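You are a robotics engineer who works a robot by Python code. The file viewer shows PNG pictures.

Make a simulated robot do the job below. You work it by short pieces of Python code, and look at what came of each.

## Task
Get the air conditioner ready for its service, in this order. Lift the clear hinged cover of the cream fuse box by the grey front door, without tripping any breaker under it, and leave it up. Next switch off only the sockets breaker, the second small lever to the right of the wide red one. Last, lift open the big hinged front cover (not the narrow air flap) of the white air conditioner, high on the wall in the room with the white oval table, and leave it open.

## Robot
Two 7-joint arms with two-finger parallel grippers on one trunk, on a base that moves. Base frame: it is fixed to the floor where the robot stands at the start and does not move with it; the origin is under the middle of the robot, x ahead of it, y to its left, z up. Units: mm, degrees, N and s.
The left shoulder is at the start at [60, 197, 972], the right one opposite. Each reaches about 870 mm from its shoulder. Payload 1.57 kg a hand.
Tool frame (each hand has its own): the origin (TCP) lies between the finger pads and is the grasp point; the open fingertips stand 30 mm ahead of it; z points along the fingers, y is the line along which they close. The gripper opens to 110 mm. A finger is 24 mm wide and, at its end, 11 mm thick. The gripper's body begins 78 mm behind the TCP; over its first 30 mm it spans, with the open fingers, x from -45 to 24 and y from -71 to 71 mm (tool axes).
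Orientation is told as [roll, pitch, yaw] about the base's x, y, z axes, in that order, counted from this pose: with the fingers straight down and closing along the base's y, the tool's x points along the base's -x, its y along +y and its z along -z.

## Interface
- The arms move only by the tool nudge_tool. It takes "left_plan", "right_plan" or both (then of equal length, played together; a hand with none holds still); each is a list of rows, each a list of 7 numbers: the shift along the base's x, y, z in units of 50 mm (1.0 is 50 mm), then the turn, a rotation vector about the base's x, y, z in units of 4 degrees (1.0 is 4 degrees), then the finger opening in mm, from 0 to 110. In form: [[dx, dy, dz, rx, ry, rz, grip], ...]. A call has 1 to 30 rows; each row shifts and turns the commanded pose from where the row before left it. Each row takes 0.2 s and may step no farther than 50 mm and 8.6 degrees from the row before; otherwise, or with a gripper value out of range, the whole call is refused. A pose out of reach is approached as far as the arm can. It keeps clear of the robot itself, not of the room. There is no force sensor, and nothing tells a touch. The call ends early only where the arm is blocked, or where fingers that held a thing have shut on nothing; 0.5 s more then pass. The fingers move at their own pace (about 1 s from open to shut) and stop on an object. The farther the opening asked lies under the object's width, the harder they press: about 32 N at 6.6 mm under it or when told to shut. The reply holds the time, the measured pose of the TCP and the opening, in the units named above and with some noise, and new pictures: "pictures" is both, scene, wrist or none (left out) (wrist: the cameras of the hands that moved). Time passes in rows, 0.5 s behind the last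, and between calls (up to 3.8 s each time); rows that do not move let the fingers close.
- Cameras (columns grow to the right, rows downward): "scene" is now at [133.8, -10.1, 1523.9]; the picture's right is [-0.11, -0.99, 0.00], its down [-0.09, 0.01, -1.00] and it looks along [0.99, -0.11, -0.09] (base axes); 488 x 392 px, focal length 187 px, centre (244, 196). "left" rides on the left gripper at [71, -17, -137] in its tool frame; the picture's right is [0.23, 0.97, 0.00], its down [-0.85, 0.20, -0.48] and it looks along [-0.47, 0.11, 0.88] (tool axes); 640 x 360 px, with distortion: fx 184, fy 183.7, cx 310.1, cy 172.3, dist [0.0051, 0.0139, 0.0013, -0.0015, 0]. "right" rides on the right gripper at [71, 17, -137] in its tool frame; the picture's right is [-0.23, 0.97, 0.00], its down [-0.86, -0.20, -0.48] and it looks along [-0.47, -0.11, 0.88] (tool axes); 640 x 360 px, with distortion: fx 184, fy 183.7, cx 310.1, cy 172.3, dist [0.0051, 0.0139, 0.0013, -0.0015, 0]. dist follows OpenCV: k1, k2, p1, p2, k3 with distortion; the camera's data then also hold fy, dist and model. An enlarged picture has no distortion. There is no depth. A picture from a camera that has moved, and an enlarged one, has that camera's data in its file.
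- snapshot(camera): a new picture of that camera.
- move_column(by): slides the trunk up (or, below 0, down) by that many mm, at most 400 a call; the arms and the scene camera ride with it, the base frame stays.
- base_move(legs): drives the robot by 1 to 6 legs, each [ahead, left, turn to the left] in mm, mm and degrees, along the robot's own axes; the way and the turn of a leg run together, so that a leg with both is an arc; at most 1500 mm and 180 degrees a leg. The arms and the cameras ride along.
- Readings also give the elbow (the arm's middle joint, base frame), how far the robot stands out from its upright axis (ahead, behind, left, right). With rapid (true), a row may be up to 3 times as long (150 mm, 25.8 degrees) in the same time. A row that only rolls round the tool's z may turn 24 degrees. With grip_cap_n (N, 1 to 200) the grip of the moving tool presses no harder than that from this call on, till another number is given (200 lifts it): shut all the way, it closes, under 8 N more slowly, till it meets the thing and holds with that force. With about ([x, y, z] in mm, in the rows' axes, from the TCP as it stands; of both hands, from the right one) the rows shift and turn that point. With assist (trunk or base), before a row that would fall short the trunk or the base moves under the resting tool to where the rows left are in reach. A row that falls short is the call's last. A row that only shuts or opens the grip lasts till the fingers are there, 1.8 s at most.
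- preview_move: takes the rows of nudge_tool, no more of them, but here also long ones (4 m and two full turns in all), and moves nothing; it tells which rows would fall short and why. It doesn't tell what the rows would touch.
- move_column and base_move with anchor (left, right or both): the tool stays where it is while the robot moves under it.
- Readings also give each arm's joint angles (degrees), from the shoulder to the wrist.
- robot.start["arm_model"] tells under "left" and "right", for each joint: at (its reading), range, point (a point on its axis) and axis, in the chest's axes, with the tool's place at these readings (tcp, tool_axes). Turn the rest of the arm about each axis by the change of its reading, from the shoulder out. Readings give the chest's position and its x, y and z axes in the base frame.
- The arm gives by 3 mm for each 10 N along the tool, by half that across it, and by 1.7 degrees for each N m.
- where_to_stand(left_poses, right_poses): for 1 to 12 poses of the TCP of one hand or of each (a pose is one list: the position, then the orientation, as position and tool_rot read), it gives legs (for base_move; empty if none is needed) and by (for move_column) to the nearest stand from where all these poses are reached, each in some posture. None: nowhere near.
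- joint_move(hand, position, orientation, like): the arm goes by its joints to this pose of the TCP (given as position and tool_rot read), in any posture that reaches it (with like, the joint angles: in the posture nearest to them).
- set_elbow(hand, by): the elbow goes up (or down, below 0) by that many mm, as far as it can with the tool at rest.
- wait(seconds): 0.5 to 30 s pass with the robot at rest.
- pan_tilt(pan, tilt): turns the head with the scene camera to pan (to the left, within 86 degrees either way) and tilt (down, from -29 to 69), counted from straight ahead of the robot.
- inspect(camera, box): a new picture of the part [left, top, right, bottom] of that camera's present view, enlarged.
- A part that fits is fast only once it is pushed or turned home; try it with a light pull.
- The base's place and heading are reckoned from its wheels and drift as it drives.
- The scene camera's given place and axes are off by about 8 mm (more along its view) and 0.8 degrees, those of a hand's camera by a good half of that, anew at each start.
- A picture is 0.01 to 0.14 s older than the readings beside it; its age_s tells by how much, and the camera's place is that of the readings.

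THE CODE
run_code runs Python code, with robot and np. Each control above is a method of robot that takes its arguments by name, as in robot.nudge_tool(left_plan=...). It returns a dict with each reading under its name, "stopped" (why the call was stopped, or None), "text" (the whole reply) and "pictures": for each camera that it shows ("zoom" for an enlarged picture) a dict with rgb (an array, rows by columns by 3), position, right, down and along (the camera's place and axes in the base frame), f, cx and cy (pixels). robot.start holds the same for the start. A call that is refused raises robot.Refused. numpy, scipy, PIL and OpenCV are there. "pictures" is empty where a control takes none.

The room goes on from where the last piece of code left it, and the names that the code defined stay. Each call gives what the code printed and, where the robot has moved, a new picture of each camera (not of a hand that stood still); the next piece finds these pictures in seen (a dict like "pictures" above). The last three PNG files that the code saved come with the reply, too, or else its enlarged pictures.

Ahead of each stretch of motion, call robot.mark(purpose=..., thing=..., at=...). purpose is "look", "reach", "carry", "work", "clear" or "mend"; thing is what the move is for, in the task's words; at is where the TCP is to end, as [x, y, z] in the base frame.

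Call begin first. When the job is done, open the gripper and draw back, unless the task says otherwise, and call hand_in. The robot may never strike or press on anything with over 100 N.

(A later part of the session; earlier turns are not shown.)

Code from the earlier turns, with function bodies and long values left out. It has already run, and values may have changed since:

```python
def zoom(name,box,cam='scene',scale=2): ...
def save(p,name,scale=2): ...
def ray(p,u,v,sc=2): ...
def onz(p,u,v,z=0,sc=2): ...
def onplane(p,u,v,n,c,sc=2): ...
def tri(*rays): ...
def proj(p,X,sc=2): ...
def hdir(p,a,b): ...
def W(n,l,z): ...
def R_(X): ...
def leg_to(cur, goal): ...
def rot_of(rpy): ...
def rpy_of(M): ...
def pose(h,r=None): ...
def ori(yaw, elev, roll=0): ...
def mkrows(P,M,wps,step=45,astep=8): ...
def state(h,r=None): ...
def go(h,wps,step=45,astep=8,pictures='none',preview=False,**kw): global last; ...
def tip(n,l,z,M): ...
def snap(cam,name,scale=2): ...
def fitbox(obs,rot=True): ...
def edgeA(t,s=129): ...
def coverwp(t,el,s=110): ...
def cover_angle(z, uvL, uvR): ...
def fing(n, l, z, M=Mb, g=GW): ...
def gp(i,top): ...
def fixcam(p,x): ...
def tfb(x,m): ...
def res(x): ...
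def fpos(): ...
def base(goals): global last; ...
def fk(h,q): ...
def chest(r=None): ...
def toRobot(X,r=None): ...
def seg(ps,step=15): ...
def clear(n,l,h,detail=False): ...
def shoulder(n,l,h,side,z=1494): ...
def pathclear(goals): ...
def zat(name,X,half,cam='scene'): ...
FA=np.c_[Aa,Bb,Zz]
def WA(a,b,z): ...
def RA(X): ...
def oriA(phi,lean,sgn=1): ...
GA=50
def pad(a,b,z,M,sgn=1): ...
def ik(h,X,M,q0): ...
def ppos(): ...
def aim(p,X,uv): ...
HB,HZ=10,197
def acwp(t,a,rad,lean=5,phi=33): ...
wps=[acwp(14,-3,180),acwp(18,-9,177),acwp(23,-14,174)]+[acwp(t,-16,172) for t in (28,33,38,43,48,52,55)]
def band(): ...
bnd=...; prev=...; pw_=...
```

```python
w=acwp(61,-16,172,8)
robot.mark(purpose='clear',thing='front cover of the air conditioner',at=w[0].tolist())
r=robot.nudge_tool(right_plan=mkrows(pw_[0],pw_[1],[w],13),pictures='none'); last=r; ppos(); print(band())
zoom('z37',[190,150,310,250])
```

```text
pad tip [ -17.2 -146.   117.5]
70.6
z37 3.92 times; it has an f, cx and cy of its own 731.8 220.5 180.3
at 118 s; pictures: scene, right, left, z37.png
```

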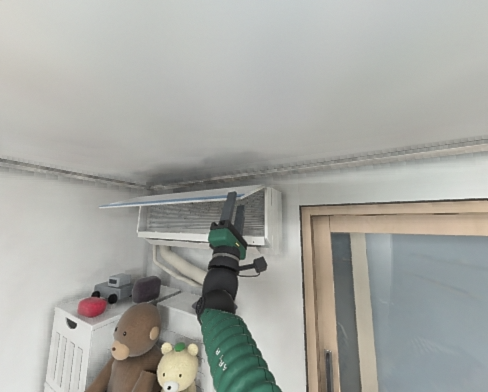

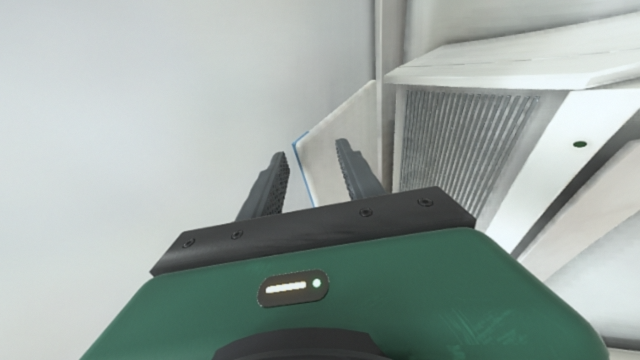

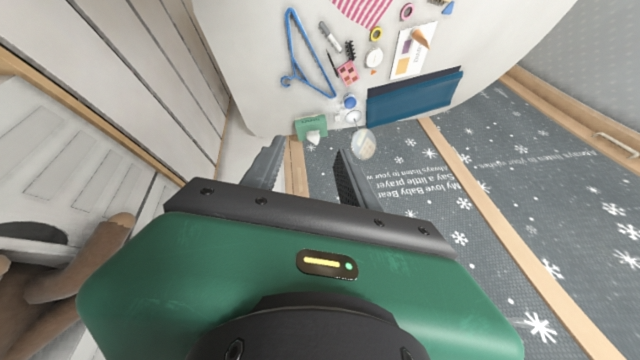

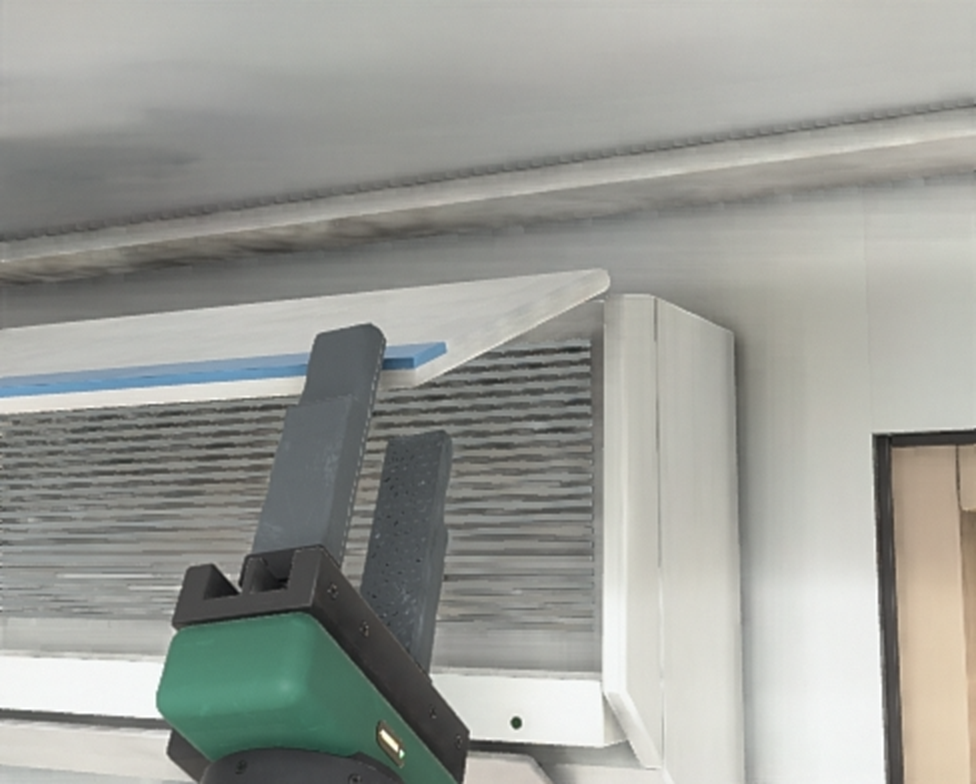

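```python
P,M=pose('right'); Me=oriA(65,8)
wps=[(P-80*M[:,2],M,110,30),(W(-3455,4440,1860),Me,110)]
pv=go('right',wps,preview=True)
assert 'every row' in pv['text']
robot.mark(purpose='clear',thing='front cover of the air conditioner',at=wps[-1][0].tolist())
r=go('right',wps); print(band())
last=robot.wait(seconds=2); print(band())
zoom('z38',[90,140,310,320])
```

```text
8 every row is in reach
right tcp [-3454.7  4438.9  1858.8] tip [-3459.6  4465.7  1871.5] z [-0.164, 0.891, 0.423] y [-0.01, 0.428, -0.904] w 109.5 q [-22.5, -5.4, -4.9, 111.0, -117.3, 87.4, 14.8] elbow [-3104.3  4222.3  1805.5] chest [-3103.6  4012.8  1492.9] stopped None
70.6
70.5
z38 2.18 times; it has an f, cx and cy of its own 406.6 339.8 122.0
at 122 s; pictures: scene, right, z38.png
```

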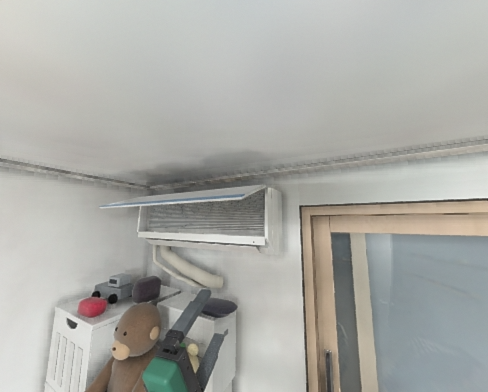

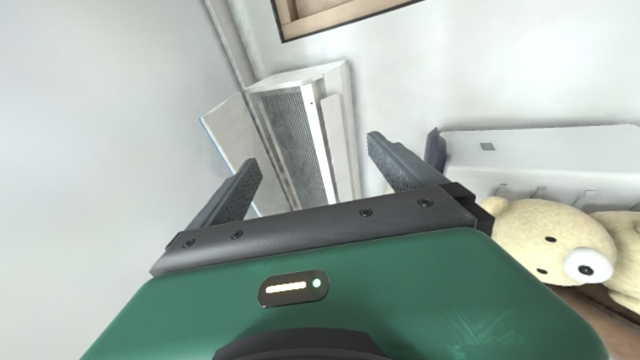

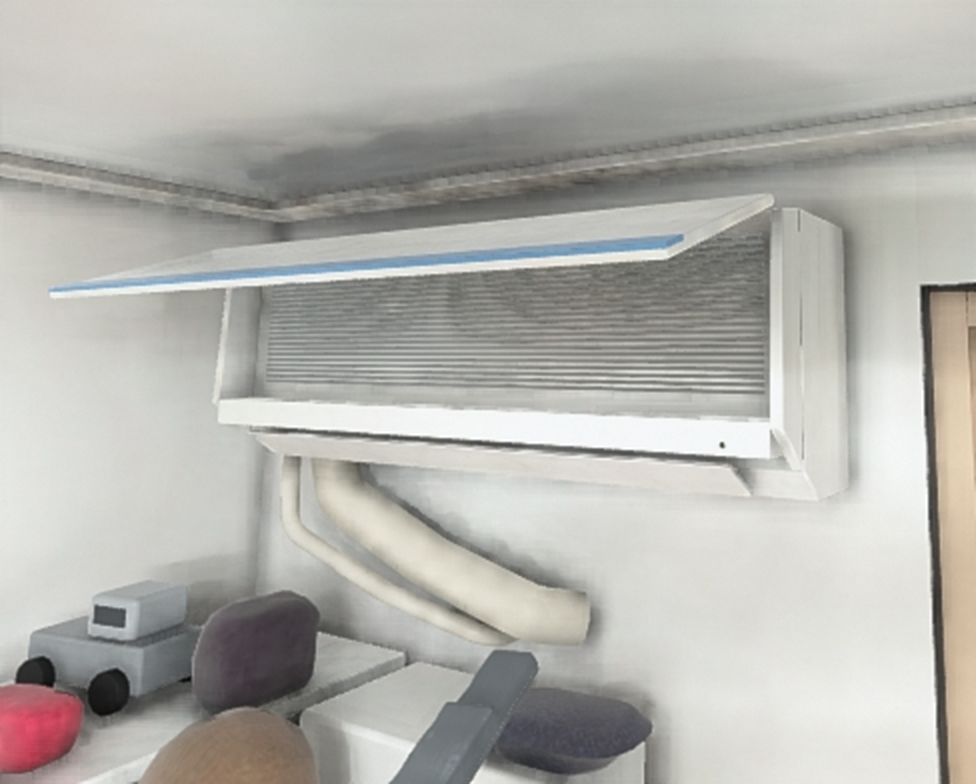

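Request:
hand_in()

```text
Handed in.
```

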